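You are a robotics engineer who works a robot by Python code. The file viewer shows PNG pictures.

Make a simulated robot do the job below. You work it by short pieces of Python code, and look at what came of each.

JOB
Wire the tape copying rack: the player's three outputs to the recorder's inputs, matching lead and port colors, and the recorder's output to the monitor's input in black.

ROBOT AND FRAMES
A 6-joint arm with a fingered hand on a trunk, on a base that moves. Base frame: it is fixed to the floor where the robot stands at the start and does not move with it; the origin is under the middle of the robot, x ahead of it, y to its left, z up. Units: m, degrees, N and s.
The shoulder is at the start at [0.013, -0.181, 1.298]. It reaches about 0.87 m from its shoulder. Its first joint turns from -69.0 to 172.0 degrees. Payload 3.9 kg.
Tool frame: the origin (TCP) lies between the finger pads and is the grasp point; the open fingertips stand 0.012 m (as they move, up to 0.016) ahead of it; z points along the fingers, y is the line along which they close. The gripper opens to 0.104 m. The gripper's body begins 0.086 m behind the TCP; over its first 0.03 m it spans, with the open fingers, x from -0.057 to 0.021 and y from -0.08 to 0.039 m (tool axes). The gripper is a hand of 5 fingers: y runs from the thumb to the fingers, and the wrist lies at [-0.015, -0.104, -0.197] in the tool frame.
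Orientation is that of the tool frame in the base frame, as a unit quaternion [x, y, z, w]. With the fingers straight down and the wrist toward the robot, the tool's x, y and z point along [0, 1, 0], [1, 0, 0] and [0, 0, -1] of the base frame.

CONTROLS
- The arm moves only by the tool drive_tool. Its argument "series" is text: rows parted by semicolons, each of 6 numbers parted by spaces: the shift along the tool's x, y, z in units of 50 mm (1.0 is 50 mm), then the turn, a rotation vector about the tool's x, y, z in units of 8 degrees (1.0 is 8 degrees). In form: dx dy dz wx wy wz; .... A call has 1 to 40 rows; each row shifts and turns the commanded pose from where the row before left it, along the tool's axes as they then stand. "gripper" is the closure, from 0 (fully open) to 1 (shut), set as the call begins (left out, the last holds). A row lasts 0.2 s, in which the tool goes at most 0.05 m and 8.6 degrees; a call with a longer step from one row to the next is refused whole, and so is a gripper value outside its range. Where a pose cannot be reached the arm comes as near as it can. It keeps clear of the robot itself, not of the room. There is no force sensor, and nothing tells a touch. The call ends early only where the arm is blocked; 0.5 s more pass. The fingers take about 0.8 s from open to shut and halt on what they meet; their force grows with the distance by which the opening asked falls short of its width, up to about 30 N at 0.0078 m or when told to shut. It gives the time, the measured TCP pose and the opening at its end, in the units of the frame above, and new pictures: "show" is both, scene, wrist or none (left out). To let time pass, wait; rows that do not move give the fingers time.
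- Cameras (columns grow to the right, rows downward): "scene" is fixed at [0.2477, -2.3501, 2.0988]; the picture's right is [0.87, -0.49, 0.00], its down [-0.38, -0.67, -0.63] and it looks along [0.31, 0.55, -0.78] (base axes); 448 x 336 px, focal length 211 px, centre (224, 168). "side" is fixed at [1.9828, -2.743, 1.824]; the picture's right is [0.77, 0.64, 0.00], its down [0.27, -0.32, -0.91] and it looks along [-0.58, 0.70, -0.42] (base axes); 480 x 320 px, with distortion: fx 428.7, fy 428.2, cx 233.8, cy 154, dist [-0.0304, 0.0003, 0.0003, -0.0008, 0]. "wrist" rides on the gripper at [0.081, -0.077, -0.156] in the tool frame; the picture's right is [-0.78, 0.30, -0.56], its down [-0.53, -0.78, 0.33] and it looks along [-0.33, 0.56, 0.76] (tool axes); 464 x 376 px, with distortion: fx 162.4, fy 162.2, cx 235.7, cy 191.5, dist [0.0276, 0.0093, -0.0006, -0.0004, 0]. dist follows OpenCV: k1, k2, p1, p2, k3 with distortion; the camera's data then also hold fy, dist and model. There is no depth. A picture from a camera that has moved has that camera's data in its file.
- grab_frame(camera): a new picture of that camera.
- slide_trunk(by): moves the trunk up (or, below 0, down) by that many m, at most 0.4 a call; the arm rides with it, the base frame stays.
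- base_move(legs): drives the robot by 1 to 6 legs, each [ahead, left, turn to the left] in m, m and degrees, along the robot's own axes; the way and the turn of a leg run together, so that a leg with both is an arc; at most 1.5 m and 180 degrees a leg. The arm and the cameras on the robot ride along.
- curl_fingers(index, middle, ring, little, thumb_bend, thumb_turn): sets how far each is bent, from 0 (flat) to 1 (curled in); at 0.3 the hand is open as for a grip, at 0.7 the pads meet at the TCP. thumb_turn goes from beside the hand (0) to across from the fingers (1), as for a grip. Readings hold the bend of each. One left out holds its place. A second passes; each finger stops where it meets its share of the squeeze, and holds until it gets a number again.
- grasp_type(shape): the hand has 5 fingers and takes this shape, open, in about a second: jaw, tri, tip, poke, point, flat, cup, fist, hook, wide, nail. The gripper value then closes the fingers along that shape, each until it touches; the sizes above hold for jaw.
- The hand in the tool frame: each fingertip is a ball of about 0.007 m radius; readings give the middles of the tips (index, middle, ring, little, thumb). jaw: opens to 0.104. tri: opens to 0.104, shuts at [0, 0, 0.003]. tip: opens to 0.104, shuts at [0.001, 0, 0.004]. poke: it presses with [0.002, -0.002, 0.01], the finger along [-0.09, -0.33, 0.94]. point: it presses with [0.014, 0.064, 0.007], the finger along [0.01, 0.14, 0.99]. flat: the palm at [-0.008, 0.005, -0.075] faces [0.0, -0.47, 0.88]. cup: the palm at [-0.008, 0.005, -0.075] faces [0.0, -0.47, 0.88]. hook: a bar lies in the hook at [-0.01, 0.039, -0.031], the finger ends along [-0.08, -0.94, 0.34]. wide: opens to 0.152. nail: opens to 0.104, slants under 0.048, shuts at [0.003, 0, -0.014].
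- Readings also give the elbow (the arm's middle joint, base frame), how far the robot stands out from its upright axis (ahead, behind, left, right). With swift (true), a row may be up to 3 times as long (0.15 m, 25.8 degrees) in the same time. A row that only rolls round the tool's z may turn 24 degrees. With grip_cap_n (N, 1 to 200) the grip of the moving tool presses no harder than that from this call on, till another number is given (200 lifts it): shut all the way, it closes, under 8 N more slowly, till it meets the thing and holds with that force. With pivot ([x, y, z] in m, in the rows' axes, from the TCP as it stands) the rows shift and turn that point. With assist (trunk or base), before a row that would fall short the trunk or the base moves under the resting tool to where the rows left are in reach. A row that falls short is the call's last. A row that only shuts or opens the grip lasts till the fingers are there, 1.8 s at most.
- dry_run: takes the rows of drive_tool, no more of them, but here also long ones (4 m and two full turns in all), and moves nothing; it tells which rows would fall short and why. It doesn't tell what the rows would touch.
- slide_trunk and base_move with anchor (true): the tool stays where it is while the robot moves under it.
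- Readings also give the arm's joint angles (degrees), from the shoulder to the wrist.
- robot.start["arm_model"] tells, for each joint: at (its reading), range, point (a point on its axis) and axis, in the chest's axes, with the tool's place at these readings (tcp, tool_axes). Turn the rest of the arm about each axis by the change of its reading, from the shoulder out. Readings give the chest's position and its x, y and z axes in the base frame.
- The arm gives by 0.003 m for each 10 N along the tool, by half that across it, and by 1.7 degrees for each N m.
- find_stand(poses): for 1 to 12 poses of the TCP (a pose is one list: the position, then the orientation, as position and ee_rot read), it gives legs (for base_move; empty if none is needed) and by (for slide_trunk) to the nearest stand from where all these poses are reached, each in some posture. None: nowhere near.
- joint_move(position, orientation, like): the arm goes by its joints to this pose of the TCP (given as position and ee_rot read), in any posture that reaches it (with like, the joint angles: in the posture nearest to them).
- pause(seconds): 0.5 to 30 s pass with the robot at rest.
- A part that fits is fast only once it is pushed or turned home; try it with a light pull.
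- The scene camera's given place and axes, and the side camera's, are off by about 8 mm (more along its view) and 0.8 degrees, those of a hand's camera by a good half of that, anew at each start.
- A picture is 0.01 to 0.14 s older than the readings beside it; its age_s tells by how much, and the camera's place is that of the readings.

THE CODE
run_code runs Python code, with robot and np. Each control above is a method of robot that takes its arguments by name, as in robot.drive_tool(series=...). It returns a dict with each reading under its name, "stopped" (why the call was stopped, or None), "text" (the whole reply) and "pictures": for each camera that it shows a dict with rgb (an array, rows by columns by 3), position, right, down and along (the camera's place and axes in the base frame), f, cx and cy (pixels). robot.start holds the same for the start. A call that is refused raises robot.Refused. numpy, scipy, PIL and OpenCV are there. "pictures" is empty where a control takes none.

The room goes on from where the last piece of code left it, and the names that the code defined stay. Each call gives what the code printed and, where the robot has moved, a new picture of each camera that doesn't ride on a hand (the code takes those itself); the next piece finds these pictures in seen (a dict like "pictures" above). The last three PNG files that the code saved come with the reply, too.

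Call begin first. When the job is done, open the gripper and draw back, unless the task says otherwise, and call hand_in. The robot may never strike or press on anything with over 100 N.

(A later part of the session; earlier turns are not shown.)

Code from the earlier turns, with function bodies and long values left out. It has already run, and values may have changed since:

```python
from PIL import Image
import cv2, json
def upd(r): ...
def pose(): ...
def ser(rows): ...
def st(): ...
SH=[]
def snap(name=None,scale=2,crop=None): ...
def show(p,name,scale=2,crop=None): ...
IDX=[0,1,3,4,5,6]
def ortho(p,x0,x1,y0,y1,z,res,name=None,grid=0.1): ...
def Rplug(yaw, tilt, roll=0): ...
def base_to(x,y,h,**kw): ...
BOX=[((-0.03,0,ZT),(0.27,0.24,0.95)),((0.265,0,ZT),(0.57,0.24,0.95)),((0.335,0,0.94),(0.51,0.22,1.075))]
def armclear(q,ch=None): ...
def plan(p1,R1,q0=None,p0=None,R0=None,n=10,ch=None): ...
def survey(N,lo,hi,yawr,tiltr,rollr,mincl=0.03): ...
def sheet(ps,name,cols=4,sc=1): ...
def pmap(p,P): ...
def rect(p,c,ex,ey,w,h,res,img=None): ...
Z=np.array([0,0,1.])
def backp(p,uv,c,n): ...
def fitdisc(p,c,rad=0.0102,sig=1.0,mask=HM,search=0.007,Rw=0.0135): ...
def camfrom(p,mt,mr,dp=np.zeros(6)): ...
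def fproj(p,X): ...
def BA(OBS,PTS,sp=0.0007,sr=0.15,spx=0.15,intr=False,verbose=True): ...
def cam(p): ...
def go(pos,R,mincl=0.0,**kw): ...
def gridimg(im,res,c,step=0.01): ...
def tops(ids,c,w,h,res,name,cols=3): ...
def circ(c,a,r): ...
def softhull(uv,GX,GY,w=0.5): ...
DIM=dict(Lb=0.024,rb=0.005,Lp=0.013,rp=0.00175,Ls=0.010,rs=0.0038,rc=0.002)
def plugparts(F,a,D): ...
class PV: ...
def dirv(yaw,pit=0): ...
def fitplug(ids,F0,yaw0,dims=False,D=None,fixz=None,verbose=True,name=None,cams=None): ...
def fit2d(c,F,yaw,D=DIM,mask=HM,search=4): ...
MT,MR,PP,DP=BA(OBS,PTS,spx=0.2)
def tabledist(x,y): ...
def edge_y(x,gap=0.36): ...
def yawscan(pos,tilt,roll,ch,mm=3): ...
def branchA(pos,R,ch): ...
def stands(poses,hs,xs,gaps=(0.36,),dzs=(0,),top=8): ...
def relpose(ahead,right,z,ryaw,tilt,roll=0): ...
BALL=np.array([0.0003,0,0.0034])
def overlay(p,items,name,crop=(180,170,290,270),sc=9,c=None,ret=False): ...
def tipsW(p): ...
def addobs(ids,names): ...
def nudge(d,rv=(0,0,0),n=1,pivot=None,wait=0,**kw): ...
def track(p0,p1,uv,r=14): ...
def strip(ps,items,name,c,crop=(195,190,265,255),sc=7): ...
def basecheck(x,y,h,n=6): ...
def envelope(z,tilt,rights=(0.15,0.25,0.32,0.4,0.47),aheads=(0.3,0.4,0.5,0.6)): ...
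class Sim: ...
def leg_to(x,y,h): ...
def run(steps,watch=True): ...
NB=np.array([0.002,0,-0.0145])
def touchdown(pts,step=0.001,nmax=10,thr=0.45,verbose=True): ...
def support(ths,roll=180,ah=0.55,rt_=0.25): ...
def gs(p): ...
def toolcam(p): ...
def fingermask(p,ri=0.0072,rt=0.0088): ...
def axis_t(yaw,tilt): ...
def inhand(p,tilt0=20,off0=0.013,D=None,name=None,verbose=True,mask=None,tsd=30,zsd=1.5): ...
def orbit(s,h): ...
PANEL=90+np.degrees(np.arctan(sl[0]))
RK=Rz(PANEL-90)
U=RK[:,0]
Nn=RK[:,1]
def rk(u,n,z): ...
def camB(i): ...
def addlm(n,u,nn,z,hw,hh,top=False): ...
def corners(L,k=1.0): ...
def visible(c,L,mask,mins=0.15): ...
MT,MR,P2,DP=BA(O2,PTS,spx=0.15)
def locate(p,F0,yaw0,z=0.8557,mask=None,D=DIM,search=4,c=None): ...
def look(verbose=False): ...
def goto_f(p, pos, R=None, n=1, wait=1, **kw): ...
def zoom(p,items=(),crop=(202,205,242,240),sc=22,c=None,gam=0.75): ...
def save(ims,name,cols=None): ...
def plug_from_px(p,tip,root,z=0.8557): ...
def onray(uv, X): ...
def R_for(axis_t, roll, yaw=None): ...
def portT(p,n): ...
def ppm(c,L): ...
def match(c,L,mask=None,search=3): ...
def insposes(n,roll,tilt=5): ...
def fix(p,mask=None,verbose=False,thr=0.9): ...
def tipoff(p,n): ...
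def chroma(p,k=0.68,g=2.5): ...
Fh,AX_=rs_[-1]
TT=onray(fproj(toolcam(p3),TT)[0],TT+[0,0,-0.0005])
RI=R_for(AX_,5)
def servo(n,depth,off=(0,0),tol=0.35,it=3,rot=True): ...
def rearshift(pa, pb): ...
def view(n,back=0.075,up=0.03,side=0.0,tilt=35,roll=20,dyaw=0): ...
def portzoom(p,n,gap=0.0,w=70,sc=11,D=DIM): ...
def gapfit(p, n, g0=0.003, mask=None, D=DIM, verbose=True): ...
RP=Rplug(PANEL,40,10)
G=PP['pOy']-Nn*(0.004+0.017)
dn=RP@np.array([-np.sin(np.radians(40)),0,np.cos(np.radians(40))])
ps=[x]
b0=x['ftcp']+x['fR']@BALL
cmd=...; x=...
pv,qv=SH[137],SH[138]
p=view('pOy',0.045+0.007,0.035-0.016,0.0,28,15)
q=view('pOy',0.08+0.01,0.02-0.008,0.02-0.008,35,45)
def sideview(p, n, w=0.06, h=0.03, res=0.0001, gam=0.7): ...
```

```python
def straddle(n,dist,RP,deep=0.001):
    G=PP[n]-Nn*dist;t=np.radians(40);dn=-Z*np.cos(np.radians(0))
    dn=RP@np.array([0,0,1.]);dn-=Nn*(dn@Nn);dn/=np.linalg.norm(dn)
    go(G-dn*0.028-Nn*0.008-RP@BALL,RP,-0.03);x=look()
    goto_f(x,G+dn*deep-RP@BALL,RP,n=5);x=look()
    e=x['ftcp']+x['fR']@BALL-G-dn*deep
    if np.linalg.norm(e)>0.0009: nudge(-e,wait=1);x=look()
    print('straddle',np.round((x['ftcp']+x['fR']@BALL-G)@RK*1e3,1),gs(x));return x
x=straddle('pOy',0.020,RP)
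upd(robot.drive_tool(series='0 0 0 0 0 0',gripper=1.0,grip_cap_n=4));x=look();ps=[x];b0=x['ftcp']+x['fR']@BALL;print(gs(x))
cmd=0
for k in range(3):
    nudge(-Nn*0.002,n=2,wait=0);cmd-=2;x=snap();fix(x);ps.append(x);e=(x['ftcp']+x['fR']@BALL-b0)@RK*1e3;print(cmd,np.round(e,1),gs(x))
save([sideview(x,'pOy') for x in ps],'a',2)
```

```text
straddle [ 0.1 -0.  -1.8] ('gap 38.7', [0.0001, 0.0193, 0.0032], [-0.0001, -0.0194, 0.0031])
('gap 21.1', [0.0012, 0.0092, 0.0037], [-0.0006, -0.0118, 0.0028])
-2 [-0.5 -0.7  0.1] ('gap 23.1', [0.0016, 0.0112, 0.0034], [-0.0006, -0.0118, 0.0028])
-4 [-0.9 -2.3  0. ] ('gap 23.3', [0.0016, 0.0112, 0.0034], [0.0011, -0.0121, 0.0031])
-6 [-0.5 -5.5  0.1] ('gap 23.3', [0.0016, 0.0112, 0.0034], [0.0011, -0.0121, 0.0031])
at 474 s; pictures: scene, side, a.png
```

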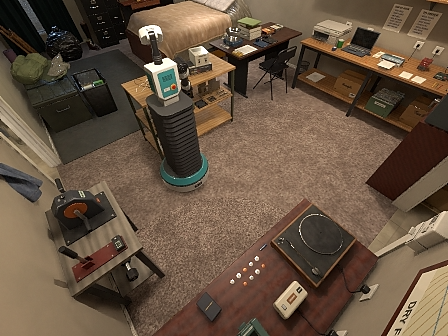

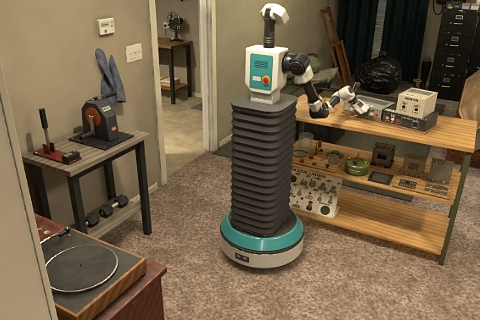

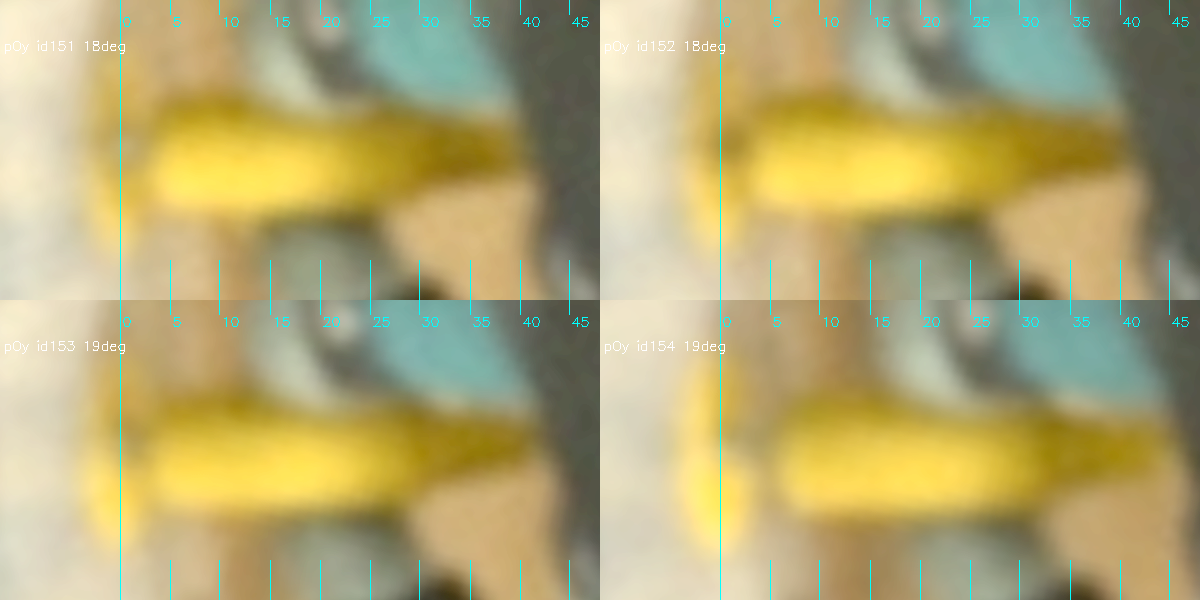

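```python
def edge(p,n,chan=lambda im:im[...,0]+im[...,1]-2*im[...,2],lo=0.5,hi=12):
    c=p['fix'];d=np.array(c['position'])-PP[n];ang=np.arcsin(-d@Nn/np.linalg.norm(d));d-=Nn*(d@Nn);e2=np.cross(d,Nn);e2/=np.linalg.norm(e2)
    im=rect(c,PP[n]-Nn*0.01,-Nn,e2,0.04,0.005,0.0001,img=c['rgb'].astype('f4'));pr=chan(im).mean(0);xs=(np.arange(len(pr))+0.5)*0.1-10
    g=np.gradient(cv2.GaussianBlur(pr[None],(0,0),4)[0]);m=(xs>lo)&(xs<hi);k=np.argmax(g*m)
    return round(float(xs[k]+5.7*np.tan(ang)),1)
print([edge(SH[i],'pOy') for i in (137,138,140,141,142,143,144,145,146,147,151,152,153,154)])
upd(robot.drive_tool(series='0 0 0 0 0 0',gripper=1.0,grip_cap_n=30));x=look();ps=[x];b0=x['ftcp']+x['fR']@BALL;print(gs(x),edge(x,'pOy'))
cmd=0
for k in range(9):
    nudge(Nn*0.0017,n=1,wait=0);cmd+=1.7;x=snap();fix(x);ps.append(x);e=(x['ftcp']+x['fR']@BALL-b0)@RK*1e3;print(round(cmd,1),np.round(e,1),'lag %.1f'%(cmd-e[1]),'gap',edge(x,'pOy'),gs(x))
    if e[1]<cmd-7.5 or np.linalg.norm(np.subtract(x['tips'][0],x['tips'][4]))<0.017: break
save([sideview(x,'pOy') for x in ps[1::2]+ps[-1:]],'a',2)
```

```text
[5.9, 5.9, 5.8, 5.6, 5.2, 5.3, 5.2, 4.8, 5.4, 5.5, 5.5, 5.5, 5.4, 8.3]
('gap 10.1', [0.0021, -0.0002, 0.0005], [-0.0057, 0.0051, -0.0031]) 7.1
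1.7 [-0.   0.1  0. ] lag 1.6 gap 7.1 ('gap 10.1', [0.0021, -0.0002, 0.0005], [-0.0057, 0.0051, -0.0031])
at 476 s; pictures: scene, side, a.png
```

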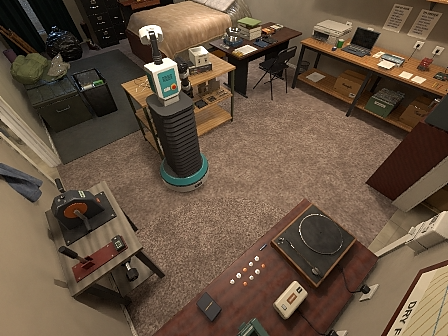

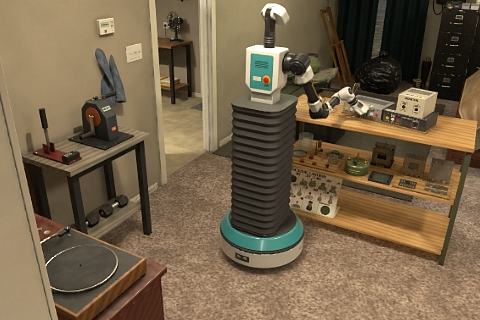

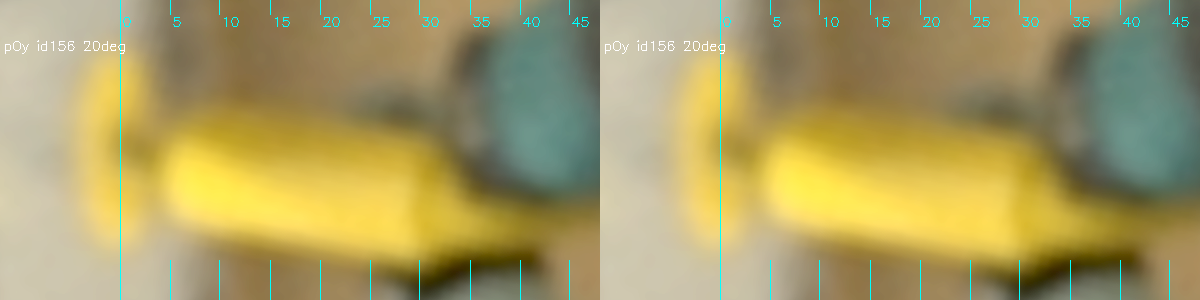

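```python
upd(robot.drive_tool(series='0 0 0 0 0 0;0 0 0 0 0 0',gripper=0.76));x=look();print(gs(x),edge(x,'pOy'),(x['ftcp']+x['fR']@BALL-PP['pOy'])@RK)
save([sideview(x,'pOy')],'a');save([zoom(SH[156],crop=(190,180,270,260),sc=8),zoom(x,crop=(190,180,270,260),sc=8)],'b')
```

```text
('gap 40.3', [0.0004, 0.0202, 0.0045], [0.0001, -0.0201, 0.003]) 10.2 [-0.0004 -0.0255 -0.0019]
at 478 s; pictures: scene, side, a.png, b.png
```

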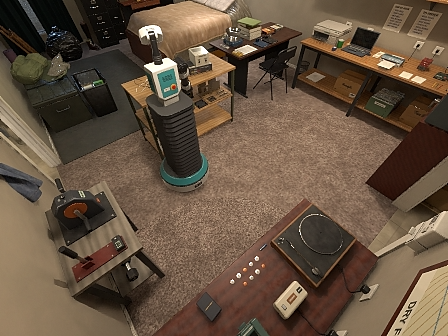

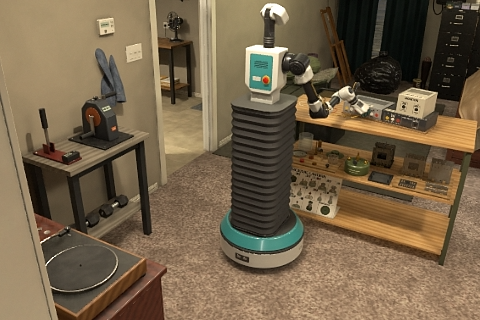

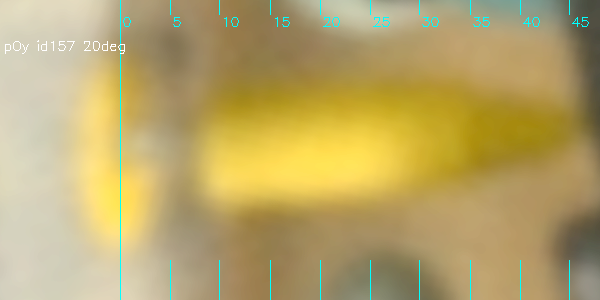

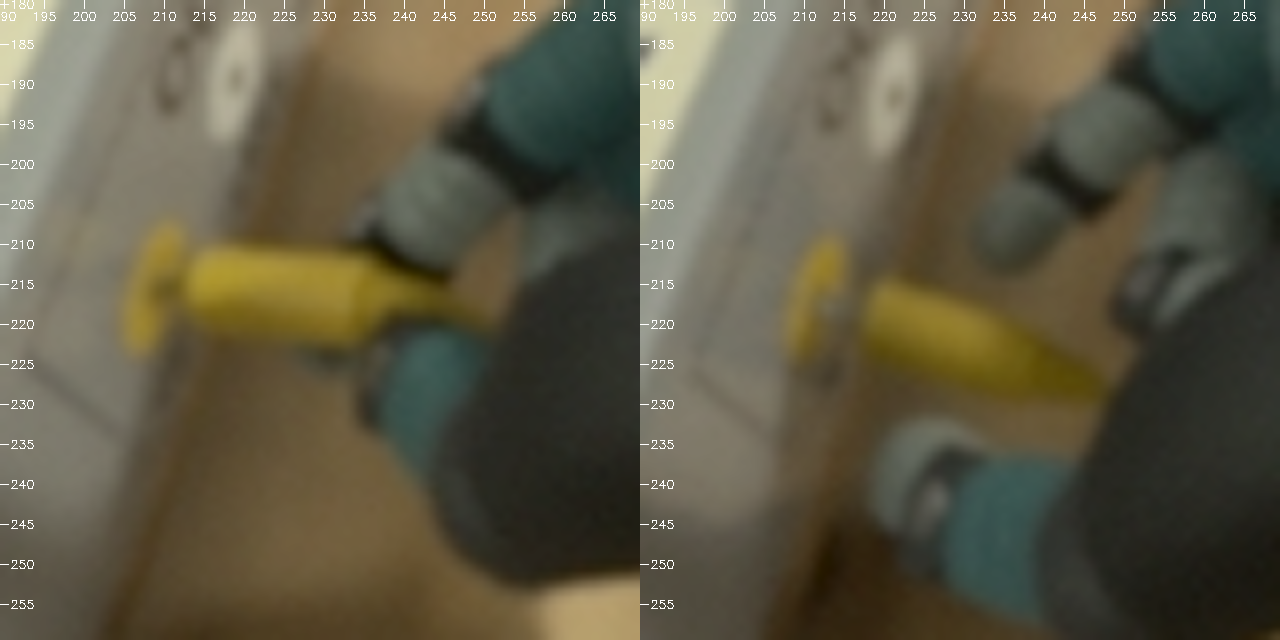

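```python
nudge(Z*0.001,wait=1)
upd(robot.drive_tool(series='0 0 0 0 0 0',gripper=1.0,grip_cap_n=10));x=look();ps=[x];b0=x['ftcp']+x['fR']@BALL;print(gs(x),edge(x,'pOy'),(b0-PP['pOy'])@RK)
cmd=0
for k in range(8):
    nudge(Nn*0.0017,n=1,wait=0);cmd+=1.7;x=snap();fix(x);ps.append(x);e=(x['ftcp']+x['fR']@BALL-b0)@RK*1e3;print(round(cmd,1),np.round(e,1),'lag %.1f'%(cmd-e[1]),'gap',edge(x,'pOy'),gs(x))
    if e[1]<cmd-5 or np.linalg.norm(np.subtract(x['tips'][0],x['tips'][4]))<0.018: break
save([sideview(x,'pOy') for x in ps[::2]+ps[-1:]],'a',2)
```

```text
('gap 22.5', [0.0015, 0.0105, 0.0043], [-0.0005, -0.0118, 0.0018]) 10.5 [-0.0005 -0.0247 -0.0009]
1.7 [ 0.2  0.4 -0.2] lag 1.3 gap 10.2 ('gap 22.5', [0.0015, 0.0105, 0.0043], [-0.0005, -0.0118, 0.0018])
3.4 [ 0.2  1.  -0. ] lag 2.4 gap 10.4 ('gap 22.3', [0.0015, 0.0105, 0.0043], [-0.0009, -0.0115, 0.0017])
5.1 [0.5 2.3 0.2] lag 2.8 gap 9.1 ('gap 21.6', [0.0015, 0.0105, 0.0043], [-0.0006, -0.0109, 0.0019])
6.8 [ 0.8  3.1 -0. ] lag 3.7 gap 8.5 ('gap 21.6', [0.0015, 0.0105, 0.0043], [-0.0006, -0.0109, 0.0019])
8.5 [1.  4.  0.4] lag 4.5 gap 7.9 ('gap 23.1', [0.0015, 0.0105, 0.0043], [-0.0004, -0.0125, 0.0027])
10.2 [1.  5.3 0.6] lag 4.9 gap 7.9 ('gap 22.1', [0.0015, 0.0105, 0.0043], [-0.0024, -0.0111, 0.0018])
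11.9 [1.1 6.2 0.7] lag 5.7 gap 7.5 ('gap 22.1', [0.0015, 0.0105, 0.0043], [-0.0024, -0.0111, 0.0018])
at 484 s; pictures: scene, side, a.png
```

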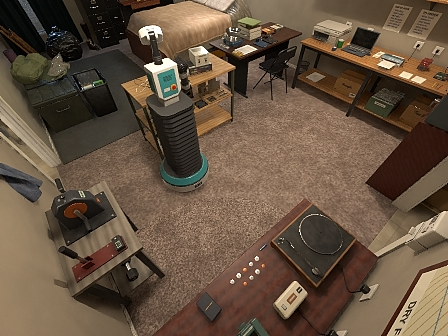

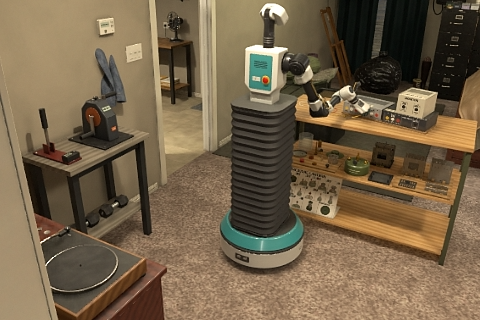

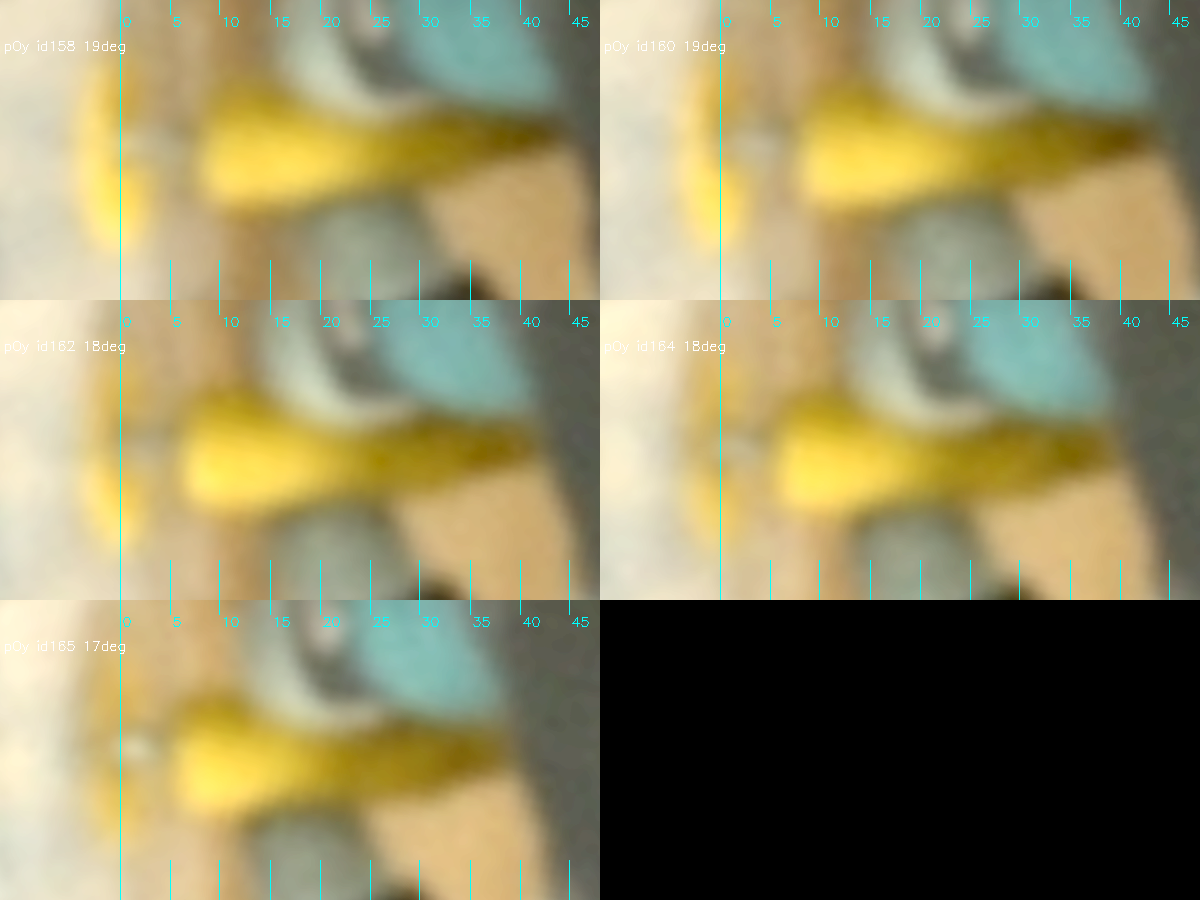

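```python
ps=[]
for k in range(3):
    nudge(Z*0.0015,n=1,wait=0);x=snap();fix(x);ps.append(x);e=(x['ftcp']+x['fR']@BALL-b0)@RK*1e3;print(round(cmd,1),np.round(e,1),'lag %.1f'%(cmd-e[1]),'gap',edge(x,'pOy'),gs(x))
    if np.linalg.norm(np.subtract(x['tips'][0],x['tips'][4]))<0.018: break
save([sideview(x,'pOy') for x in ps],'a',2)
```

```text
11.9 [0.7 7.6 1.1] lag 4.3 gap 6.0 ('gap 23.1', [0.0015, 0.0105, 0.0043], [0.0002, -0.0125, 0.0029])
11.9 [0.9 7.7 2.3] lag 4.2 gap 5.3 ('gap 22.0', [0.0015, 0.0105, 0.0043], [-0.0003, -0.0114, 0.0034])
11.9 [1.1 7.9 3.1] lag 4.0 gap 4.7 ('gap 22.0', [0.0015, 0.0105, 0.0043], [-0.0003, -0.0114, 0.0034])
at 485 s; pictures: scene, side, a.png
```

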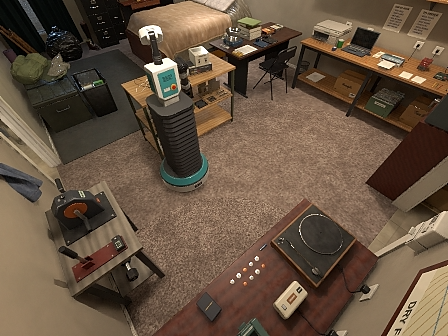

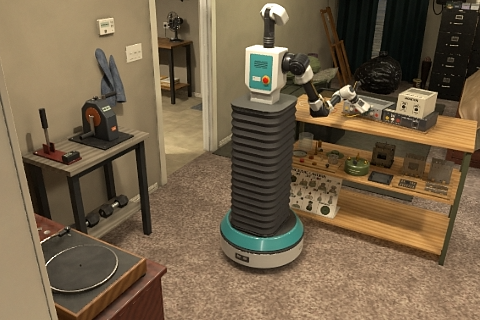

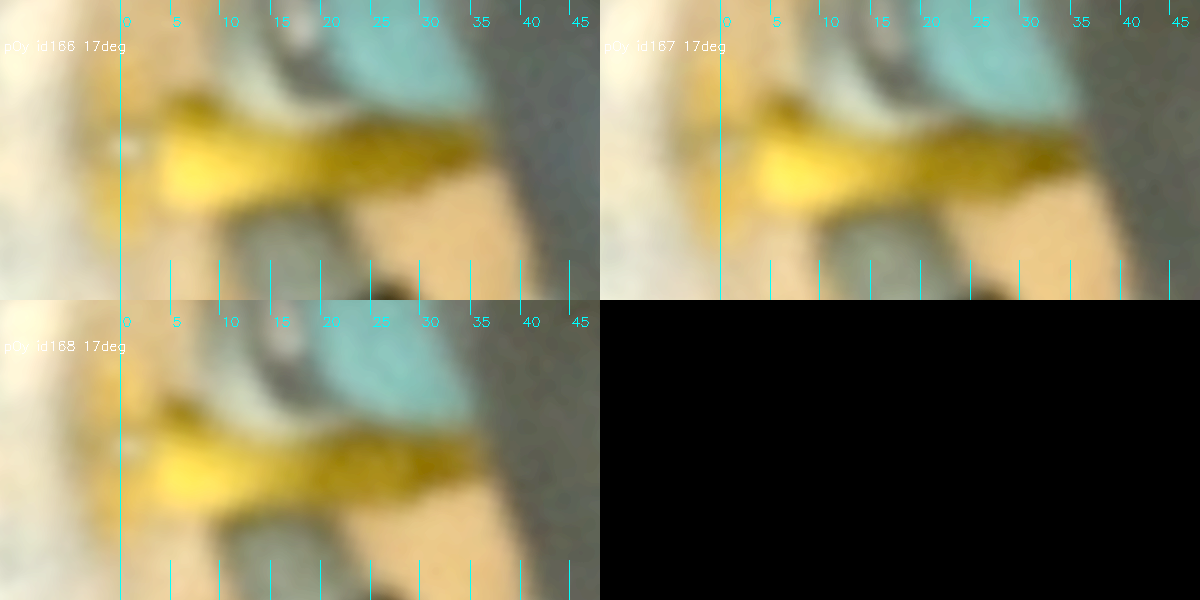

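```python
nudge(-Nn*0.003,wait=1)
upd(robot.drive_tool(series='0 0 0 0 0 0;0 0 0 0 0 0',gripper=0.78));x=look();print('gap free',edge(x,'pOy'))
nudge(Z*0.03-Nn*0.02,n=3)
upd(robot.grasp_type(shape='nail'));upd(robot.drive_tool(series='0 0 0 0 0 0',gripper=0.78))
go(PP['pOy']+Nn*0.0055+Z*0.028-RI@TT,RI,-0.04);x=look()
x=servo('pOy',0.0055,off=(0,0.012),tol=0.8,it=1);x=servo('pOy',0.0055,tol=0.45)
upd(robot.drive_tool(series='0 0 0 0 0 0',gripper=1.0,grip_cap_n=10));upd(robot.drive_tool(series='0 0 0 0 0 0',gripper=1.0,grip_cap_n=30));pb=look();print(tipoff(pb,'pOy'),gs(pb))
save([zoom(x_,[(TT-AX_*0.0135+AX_*0.003,AX_)],crop=(218,190,268,245),sc=12) for x_ in (x,pb)],'a')
```

```text
gap free 5.3
  servo 171 8 [ 0.6  6.  12.1]
  servo 172 7 [-0.   5.2  0.5]
  servo 173 7 [0.3 5.8 0.4]
[-0.5  5.8  0.5] ('gap 19.3', [0.0041, 0.0072, -0.0134], [0.0015, -0.0119, -0.0148])
at 501 s; pictures: scene, side, a.png
```

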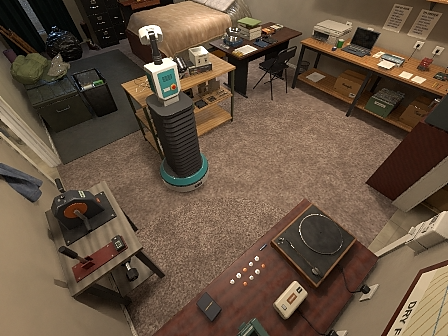

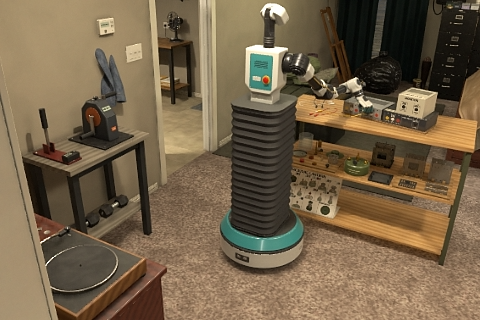

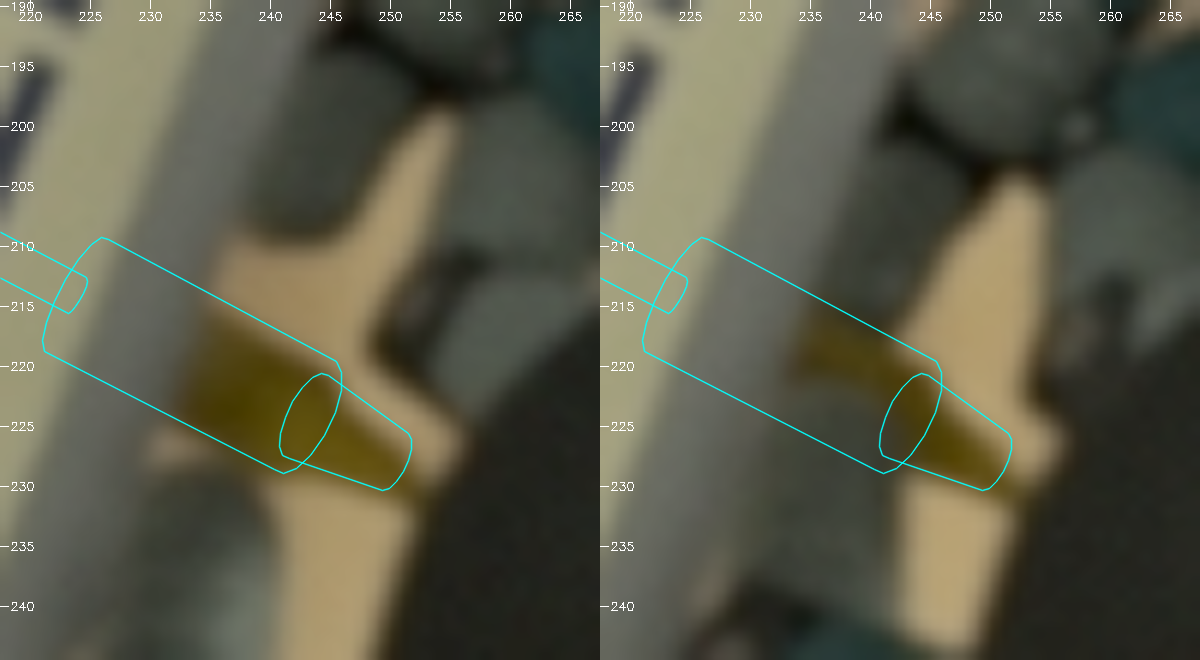

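```python
def circle(r=0.0015,n=8,turns=1):
    p,R=pose();pts=[np.zeros(3)]+[r*(np.cos(t)*Z+np.sin(t)*U) for t in np.arange(n*turns+1)*2*np.pi/n]+[np.zeros(3)]
    return upd(robot.drive_tool(series=ser([np.r_[R.T@(b-a)/0.05,0,0,0] for a,b in zip(pts,pts[1:])])))
def axshift(pa,pb):
    d=track(chroma(pa),chroma(pb),[[247,226]],6)[0];return float(d@np.array([0.88,0.47])/0.86)
cmd=5.8;ps=[]
for k in range(6):
    nudge(Nn*0.002,n=1);cmd+=2
    if k>=1: circle()
    x=snap();fix(x);ps.append(x);e=tipoff(x,'pOy');print(round(cmd,1),e,'lag %.1f'%(cmd-e[1]),'slip %.1f'%axshift(pb,x),'plug adv %.1f'%(e[1]-5.8-axshift(pb,x)),gs(x),np.round((x['ftcp']-x['tcp'])@RK*1e3,1))
    if e[1]<cmd-7.5: break
save([zoom(x_,[(TT-AX_*0.0135+AX_*0.003,AX_)],crop=(218,190,268,245),sc=9) for x_ in ps],'a',3)
```

```text
7.8 [0.1 6.  0.2] lag 1.8 slip -0.0 plug adv 0.2 ('gap 19.7', [0.0041, 0.0072, -0.0134], [0.0021, -0.0123, -0.0158]) [0.1 0.6 1.4]
9.8 [0.7 7.1 0. ] lag 2.7 slip 0.5 plug adv 0.8 ('gap 19.6', [0.0041, 0.0072, -0.0134], [0.0013, -0.0119, -0.0167]) [-0.7  0.5  0.8]
11.8 [1.  7.8 0. ] lag 4.0 slip 0.5 plug adv 1.5 ('gap 20.4', [0.0041, 0.0072, -0.0134], [0.0013, -0.0129, -0.0156]) [-0.3  0.9 -0.2]
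13.8 [ 0.9 10.2  0.2] lag 3.6 slip 0.5 plug adv 3.9 ('gap 20.5', [0.0051, 0.0064, -0.0126], [0.002, -0.0136, -0.0157]) [-0.5  0.   0.5]
15.8 [ 0.9 11.9  0.6] lag 3.9 slip 0.1 plug adv 6.0 ('gap 20.5', [0.0051, 0.0064, -0.0126], [0.002, -0.0136, -0.0157]) [-0.9  0.1  0.2]
17.8 [ 0.9 12.2  0.2] lag 5.6 slip 0.2 plug adv 6.2 ('gap 19.9', [0.0051, 0.0064, -0.0126], [0.0018, -0.0129, -0.0161]) [-1.2 -0.8  0.3]
at 516 s; pictures: scene, side, a.png
```

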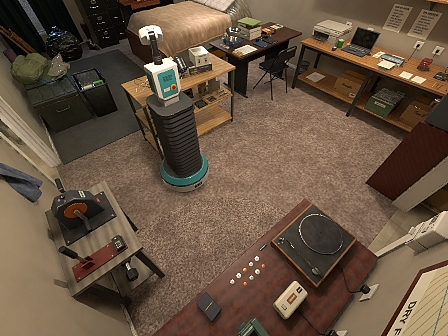

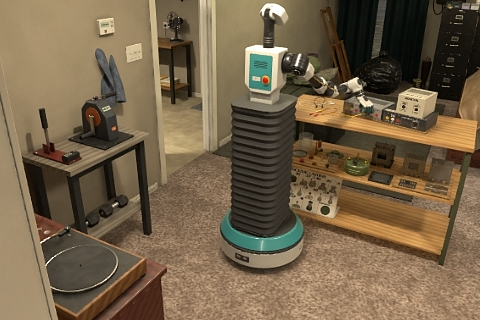

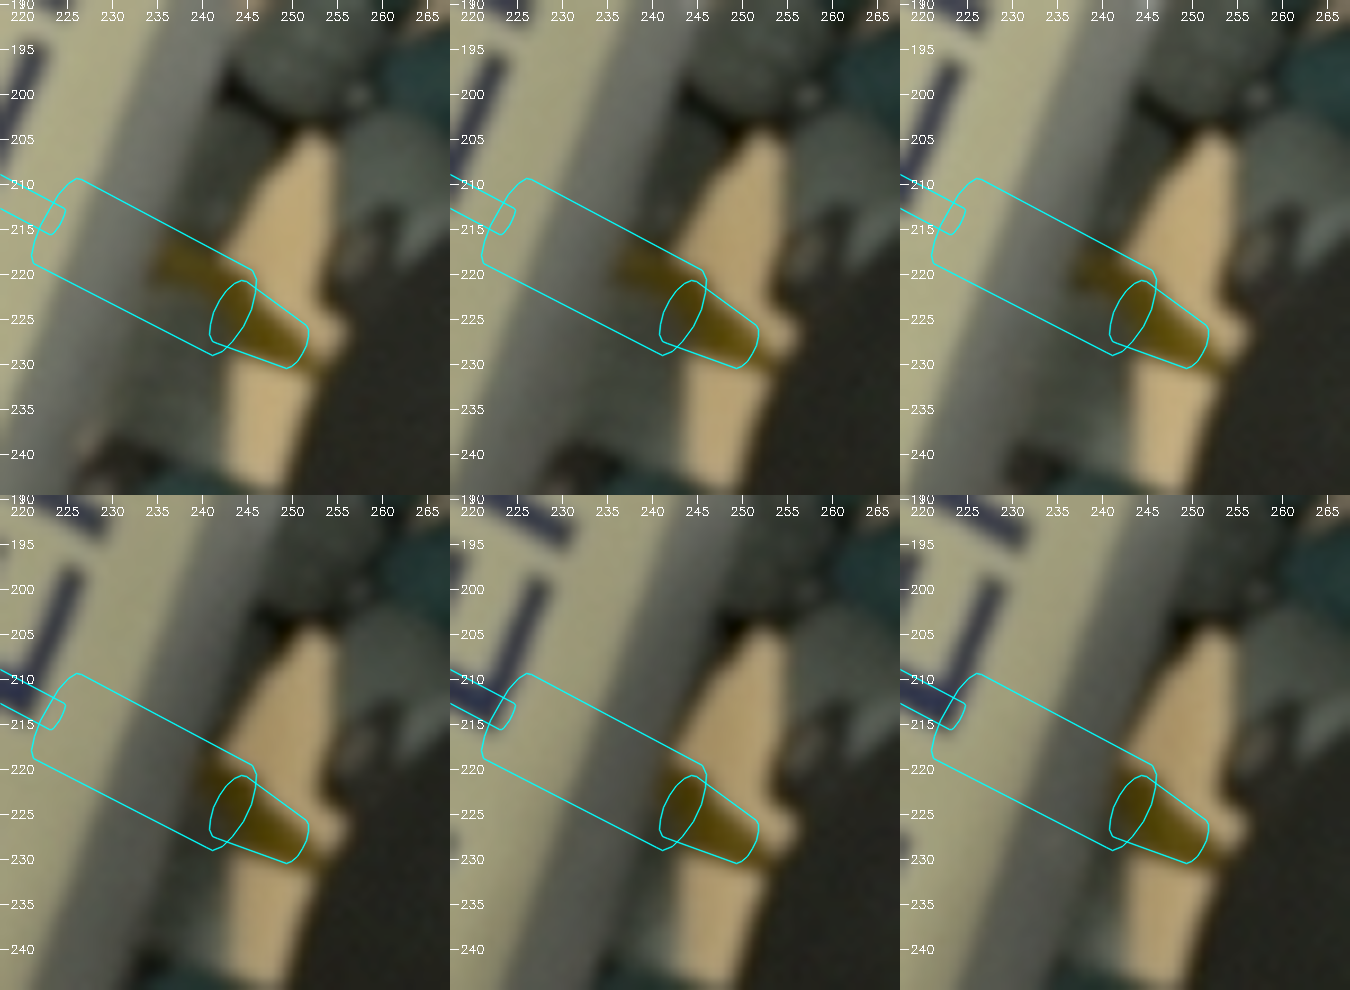

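```python
nudge(-Nn*0.0052,n=2,wait=1);x=look();print(tipoff(x,'pOy'))
upd(robot.drive_tool(series='0 0 0 0 0 0;0 0 0 0 0 0',gripper=0.8));x=look();print(tipoff(x,'pOy'),gs(x))
nudge(Z*0.022-Nn*0.004,n=3)
p=view('pOy',0.045,0.035,0.0,28,15);q=view('pOy',0.08,0.02,0.02,35,45)
save([sideview(x,'pOy') for x in (pv,qv,p,q)],'a',2);show(q,'b')
```

```text
[ 0.7 11.4  0.3]
[-0.5 12.8 -0. ] ('gap 36.6', [0.0024, 0.0182, -0.0141], [0.002, -0.0184, -0.0148])
fix 183 13 dp [-0.3 -0.4  0.9] [ 0.05 -0.05 -0.05] med px 0.24
fix 184 17 dp [-0.2 -0.5  1. ] [ 0.12 -0.   -0.09] med px 0.08
at 525 s; pictures: scene, side, a.png, b.png
```

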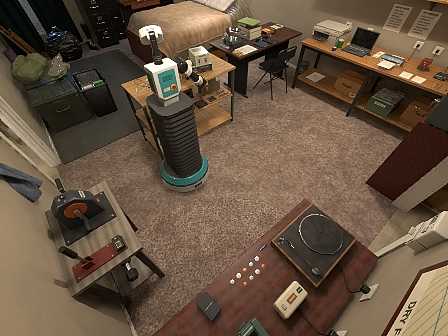

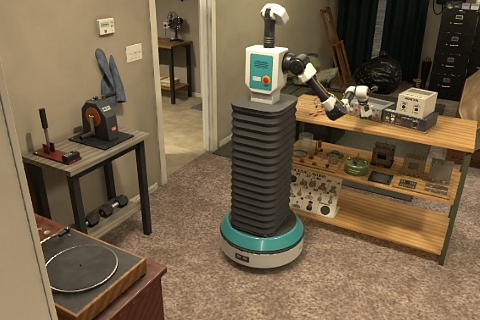

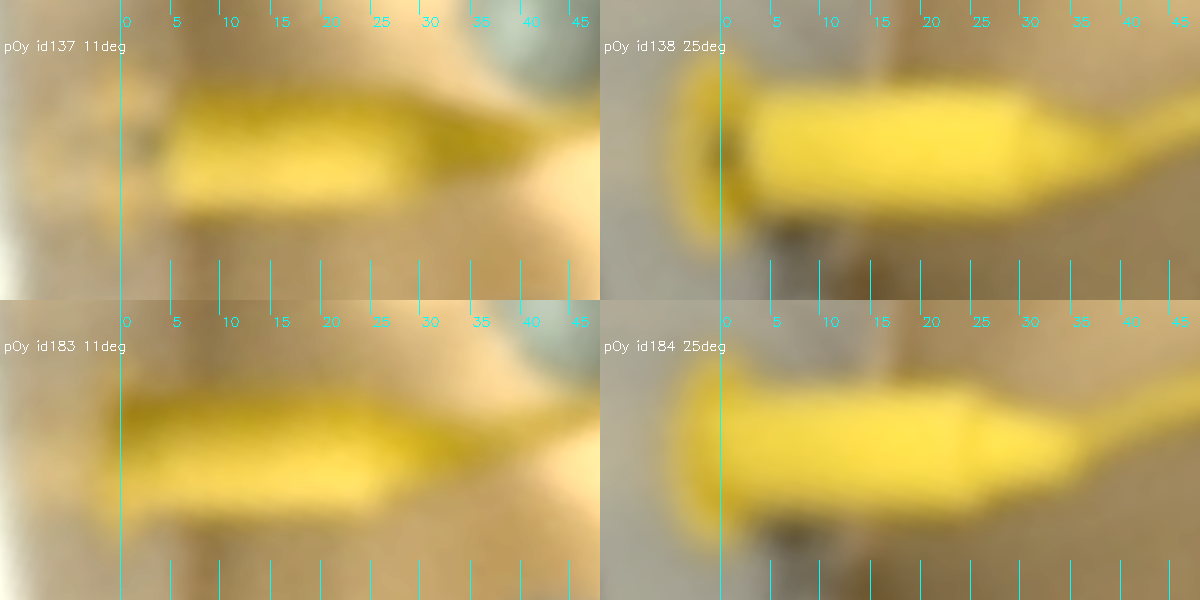

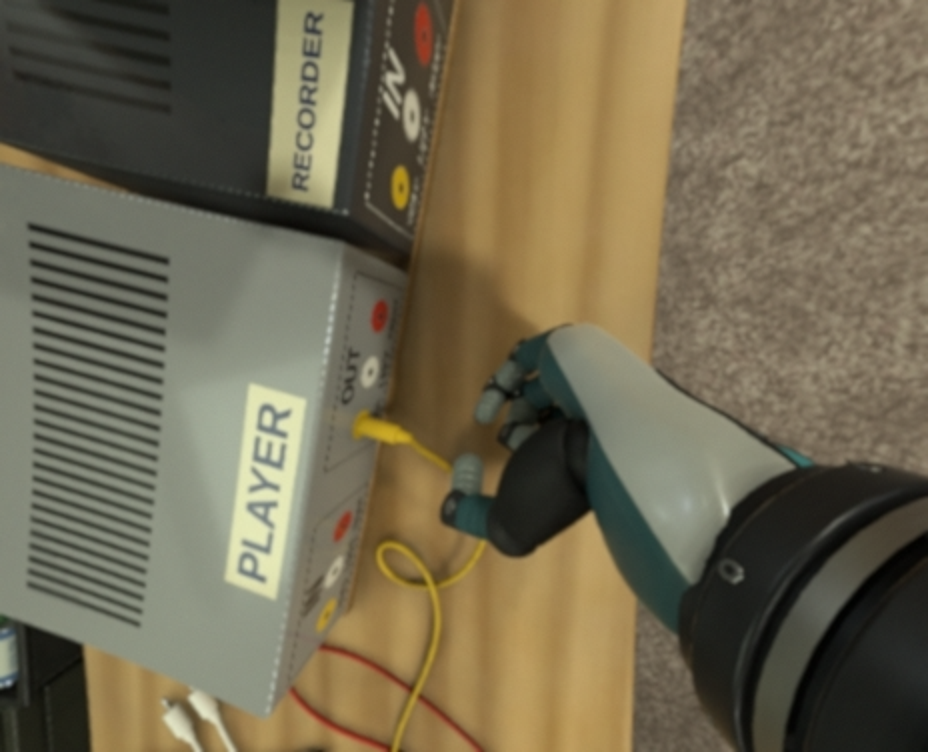

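```python
go([0.90,-0.19,0.97],Rplug(110,25,15),0.02)
base_to(0.42,-0.71,100)
go([0.70,-0.17,0.98],Rplug(120,15,20),0.02);p=look(True);st()
ortho(p['fix'],0.36,1.06,-0.36,0.26,0.8545,0.0006,'a',0.05);
```

```text
base [0.4174, -0.7048, 100.0] [0.7184, -0.1725, 0.9702]
fix 185 14 dp [-1.3 -0.4 -0.7] [ 0.03 -0.   -0.09] med px 0.06
t 531.1 pos [0.6987, -0.1693, 0.9819] q [0.508, 0.834, -0.087, -0.197] w 0.022 J [20.9, 24.7, 0.0, 106.8, 13.1, -108.9, 78.4] elbow [0.7077, -0.5062, 1.0243]
at 531 s; pictures: scene, side, a.png
```

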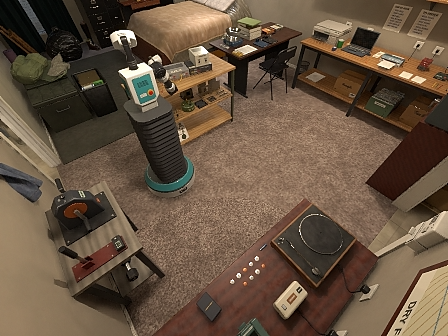

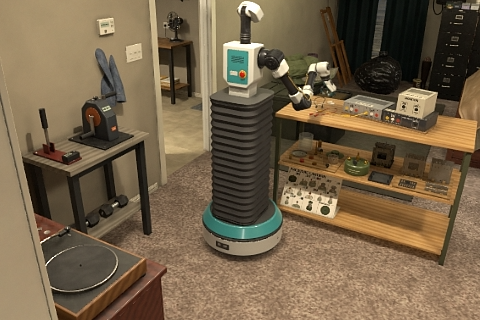

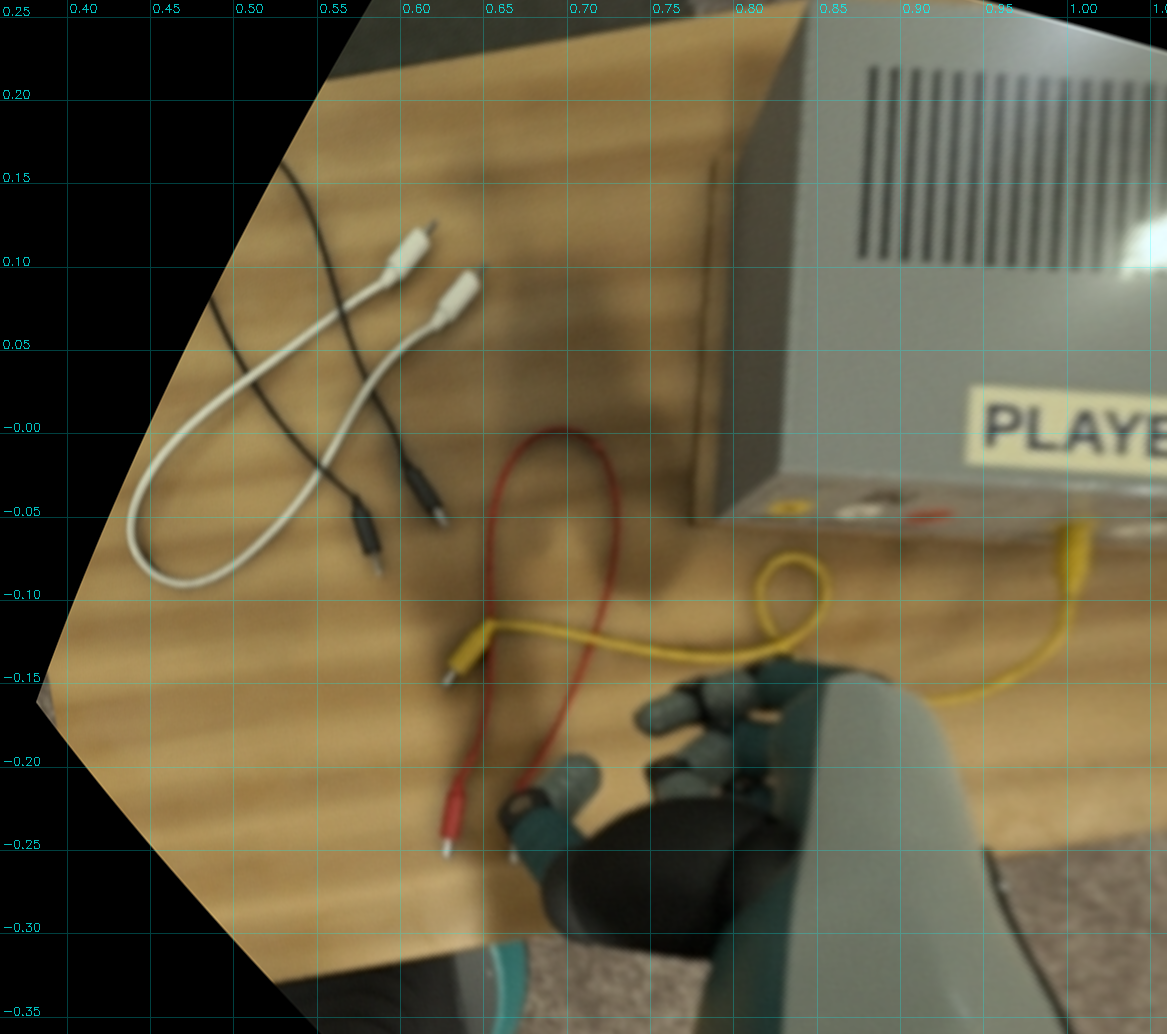

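```python
W1=PP['W1'].copy()
for yaw in (233,53):
    R=Rplug(yaw,5);print(yaw)
    o=stands([(W1+[0.02,-0.015,0]-R@NB,R),(W1+[-0.02,0.015,0.05]-R@NB,R)],range(70,201,15),np.arange(0.2,1.0,0.08),gaps=(0.345,),dzs=(0,-0.12),top=5)
```

```text
233
(42, 160, 0.92, -0.61, -0.12, [[9, 56, 89, 49, -62, 19], [29, 48, 77, 44, -73, 9]], 0.0)
(41, 145, 0.84, -0.624, 0, [[25, 31, 66, 40, -58, -11], [38, 28, 56, 36, -62, -14]], 0.026)
(40, 145, 0.76, -0.637, 0, [[15, 42, 71, 53, -55, -13], [28, 39, 64, 48, -63, -15]], 0.031)
(40, 145, 0.92, -0.61, -0.12, [[37, 25, 73, 29, -75, -3], [52, 22, 58, 25, -75, -8]], -0.008)
(39, 145, 0.76, -0.637, -0.12, [[13, 54, 88, 58, -65, 1], [32, 46, 77, 50, -76, -5]], 0.008)
53
at 531 s; pictures: none, as the robot has not moved
```

```python
import inspect
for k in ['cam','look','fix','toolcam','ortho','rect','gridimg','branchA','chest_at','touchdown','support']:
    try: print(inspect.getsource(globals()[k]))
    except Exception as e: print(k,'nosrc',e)
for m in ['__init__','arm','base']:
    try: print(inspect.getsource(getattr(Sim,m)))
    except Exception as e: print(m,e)
print(len(SH), IDX, BOX, NB, MT)
p=look(True); show(p,'a',2)
r=robot.grab_frame(camera='side'); Image.fromarray(r['pictures']['side']['rgb']).resize((960,640),Image.BICUBIC).save('b.png')
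r=robot.grab_frame(camera='scene'); Image.fromarray(r['pictures']['scene']['rgb']).resize((896,672),Image.BICUBIC).save('c.png')
```

```text
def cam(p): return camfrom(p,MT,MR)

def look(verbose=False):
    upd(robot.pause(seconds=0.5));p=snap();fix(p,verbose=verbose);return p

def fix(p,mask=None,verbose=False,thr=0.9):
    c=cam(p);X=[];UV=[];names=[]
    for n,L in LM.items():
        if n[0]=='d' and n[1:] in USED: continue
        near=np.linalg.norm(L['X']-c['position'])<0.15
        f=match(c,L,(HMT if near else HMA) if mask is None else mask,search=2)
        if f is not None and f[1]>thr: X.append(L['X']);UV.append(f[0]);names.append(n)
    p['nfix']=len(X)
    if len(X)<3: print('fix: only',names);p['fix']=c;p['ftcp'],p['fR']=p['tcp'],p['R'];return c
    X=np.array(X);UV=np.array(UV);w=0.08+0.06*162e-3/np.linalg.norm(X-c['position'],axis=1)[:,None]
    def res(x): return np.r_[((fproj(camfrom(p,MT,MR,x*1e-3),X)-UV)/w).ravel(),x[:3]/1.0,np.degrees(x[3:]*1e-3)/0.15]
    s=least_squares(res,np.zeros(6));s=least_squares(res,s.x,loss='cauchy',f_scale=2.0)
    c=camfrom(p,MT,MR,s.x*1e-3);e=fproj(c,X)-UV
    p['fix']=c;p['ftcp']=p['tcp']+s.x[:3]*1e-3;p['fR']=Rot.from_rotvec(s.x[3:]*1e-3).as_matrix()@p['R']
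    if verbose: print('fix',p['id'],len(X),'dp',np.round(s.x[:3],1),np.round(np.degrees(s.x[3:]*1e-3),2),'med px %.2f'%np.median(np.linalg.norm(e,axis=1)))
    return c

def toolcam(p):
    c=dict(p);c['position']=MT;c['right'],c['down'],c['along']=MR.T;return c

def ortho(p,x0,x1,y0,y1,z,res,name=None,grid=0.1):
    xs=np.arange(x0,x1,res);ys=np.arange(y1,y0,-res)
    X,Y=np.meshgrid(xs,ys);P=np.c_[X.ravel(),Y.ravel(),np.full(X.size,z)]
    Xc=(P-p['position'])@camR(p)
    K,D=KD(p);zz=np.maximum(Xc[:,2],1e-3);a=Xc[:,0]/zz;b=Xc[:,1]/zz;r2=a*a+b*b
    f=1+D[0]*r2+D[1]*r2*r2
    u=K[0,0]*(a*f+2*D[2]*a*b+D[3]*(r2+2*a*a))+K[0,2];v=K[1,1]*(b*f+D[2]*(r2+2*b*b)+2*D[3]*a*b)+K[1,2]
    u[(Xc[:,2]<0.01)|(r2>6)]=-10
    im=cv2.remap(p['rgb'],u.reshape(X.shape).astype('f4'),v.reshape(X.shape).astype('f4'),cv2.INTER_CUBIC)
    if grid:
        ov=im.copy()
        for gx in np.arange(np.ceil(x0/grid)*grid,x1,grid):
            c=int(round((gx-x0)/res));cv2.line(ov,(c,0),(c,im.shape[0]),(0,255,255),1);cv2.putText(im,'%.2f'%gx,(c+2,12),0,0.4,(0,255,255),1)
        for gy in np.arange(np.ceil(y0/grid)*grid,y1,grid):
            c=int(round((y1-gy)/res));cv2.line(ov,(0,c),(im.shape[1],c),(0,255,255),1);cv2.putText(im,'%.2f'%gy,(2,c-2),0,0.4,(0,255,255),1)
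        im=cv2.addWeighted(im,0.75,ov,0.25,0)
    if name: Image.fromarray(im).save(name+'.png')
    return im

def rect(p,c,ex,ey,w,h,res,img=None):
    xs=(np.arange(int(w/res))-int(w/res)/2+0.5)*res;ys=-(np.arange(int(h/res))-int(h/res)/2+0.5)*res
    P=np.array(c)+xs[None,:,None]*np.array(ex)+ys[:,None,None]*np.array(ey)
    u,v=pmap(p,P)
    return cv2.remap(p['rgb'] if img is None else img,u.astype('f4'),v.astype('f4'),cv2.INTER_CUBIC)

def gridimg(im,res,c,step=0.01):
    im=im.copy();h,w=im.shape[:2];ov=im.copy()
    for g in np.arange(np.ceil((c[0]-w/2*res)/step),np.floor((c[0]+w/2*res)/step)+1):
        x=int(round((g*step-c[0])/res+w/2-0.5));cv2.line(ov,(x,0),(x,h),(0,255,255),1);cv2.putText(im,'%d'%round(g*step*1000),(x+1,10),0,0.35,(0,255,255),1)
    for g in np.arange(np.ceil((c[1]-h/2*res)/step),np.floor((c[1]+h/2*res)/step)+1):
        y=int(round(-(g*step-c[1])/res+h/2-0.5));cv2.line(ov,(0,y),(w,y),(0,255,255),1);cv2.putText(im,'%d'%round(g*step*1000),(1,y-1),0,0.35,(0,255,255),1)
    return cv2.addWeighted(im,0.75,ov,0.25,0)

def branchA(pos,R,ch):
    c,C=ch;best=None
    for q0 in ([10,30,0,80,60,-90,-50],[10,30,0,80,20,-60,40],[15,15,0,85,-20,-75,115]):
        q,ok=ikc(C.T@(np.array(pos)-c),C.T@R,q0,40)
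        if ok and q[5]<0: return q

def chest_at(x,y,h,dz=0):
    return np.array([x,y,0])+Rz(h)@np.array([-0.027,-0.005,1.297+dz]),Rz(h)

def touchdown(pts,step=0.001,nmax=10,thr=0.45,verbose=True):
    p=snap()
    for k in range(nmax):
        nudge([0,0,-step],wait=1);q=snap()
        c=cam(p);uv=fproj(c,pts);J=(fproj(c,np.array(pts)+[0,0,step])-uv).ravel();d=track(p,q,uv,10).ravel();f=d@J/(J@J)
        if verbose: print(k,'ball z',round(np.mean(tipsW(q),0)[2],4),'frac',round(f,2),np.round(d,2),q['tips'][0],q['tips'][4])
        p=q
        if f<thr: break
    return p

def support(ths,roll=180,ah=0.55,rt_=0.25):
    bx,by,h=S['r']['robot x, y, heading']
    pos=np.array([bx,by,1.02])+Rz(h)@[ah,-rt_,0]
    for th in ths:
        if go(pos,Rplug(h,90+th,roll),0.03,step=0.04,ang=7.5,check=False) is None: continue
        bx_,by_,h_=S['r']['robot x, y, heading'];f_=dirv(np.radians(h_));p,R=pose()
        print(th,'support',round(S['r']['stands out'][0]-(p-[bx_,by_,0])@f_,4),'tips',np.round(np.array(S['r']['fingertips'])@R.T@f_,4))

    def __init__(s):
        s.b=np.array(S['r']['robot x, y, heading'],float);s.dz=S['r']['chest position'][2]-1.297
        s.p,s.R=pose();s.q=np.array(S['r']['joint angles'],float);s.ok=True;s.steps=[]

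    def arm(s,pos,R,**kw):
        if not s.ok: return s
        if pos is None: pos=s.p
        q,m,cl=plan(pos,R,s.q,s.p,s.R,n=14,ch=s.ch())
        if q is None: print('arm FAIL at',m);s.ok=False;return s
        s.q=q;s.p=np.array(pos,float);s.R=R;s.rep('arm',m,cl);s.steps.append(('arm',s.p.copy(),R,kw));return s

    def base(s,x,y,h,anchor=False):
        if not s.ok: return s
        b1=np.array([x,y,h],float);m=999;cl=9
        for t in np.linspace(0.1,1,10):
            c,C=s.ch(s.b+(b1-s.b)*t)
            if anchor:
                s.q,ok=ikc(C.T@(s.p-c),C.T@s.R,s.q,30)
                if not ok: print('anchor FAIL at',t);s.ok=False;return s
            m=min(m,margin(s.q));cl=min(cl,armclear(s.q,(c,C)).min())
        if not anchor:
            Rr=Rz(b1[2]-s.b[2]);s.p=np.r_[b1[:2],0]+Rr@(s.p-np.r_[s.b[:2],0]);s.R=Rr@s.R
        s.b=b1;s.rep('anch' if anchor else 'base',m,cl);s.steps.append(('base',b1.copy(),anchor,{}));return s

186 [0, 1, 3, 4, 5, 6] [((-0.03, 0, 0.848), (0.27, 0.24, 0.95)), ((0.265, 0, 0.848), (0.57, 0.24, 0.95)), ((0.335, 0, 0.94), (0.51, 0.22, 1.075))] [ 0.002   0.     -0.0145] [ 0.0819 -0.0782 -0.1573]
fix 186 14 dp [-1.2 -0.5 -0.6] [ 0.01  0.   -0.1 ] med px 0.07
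at 532 s; pictures: scene, side, a.png, b.png, c.png
```

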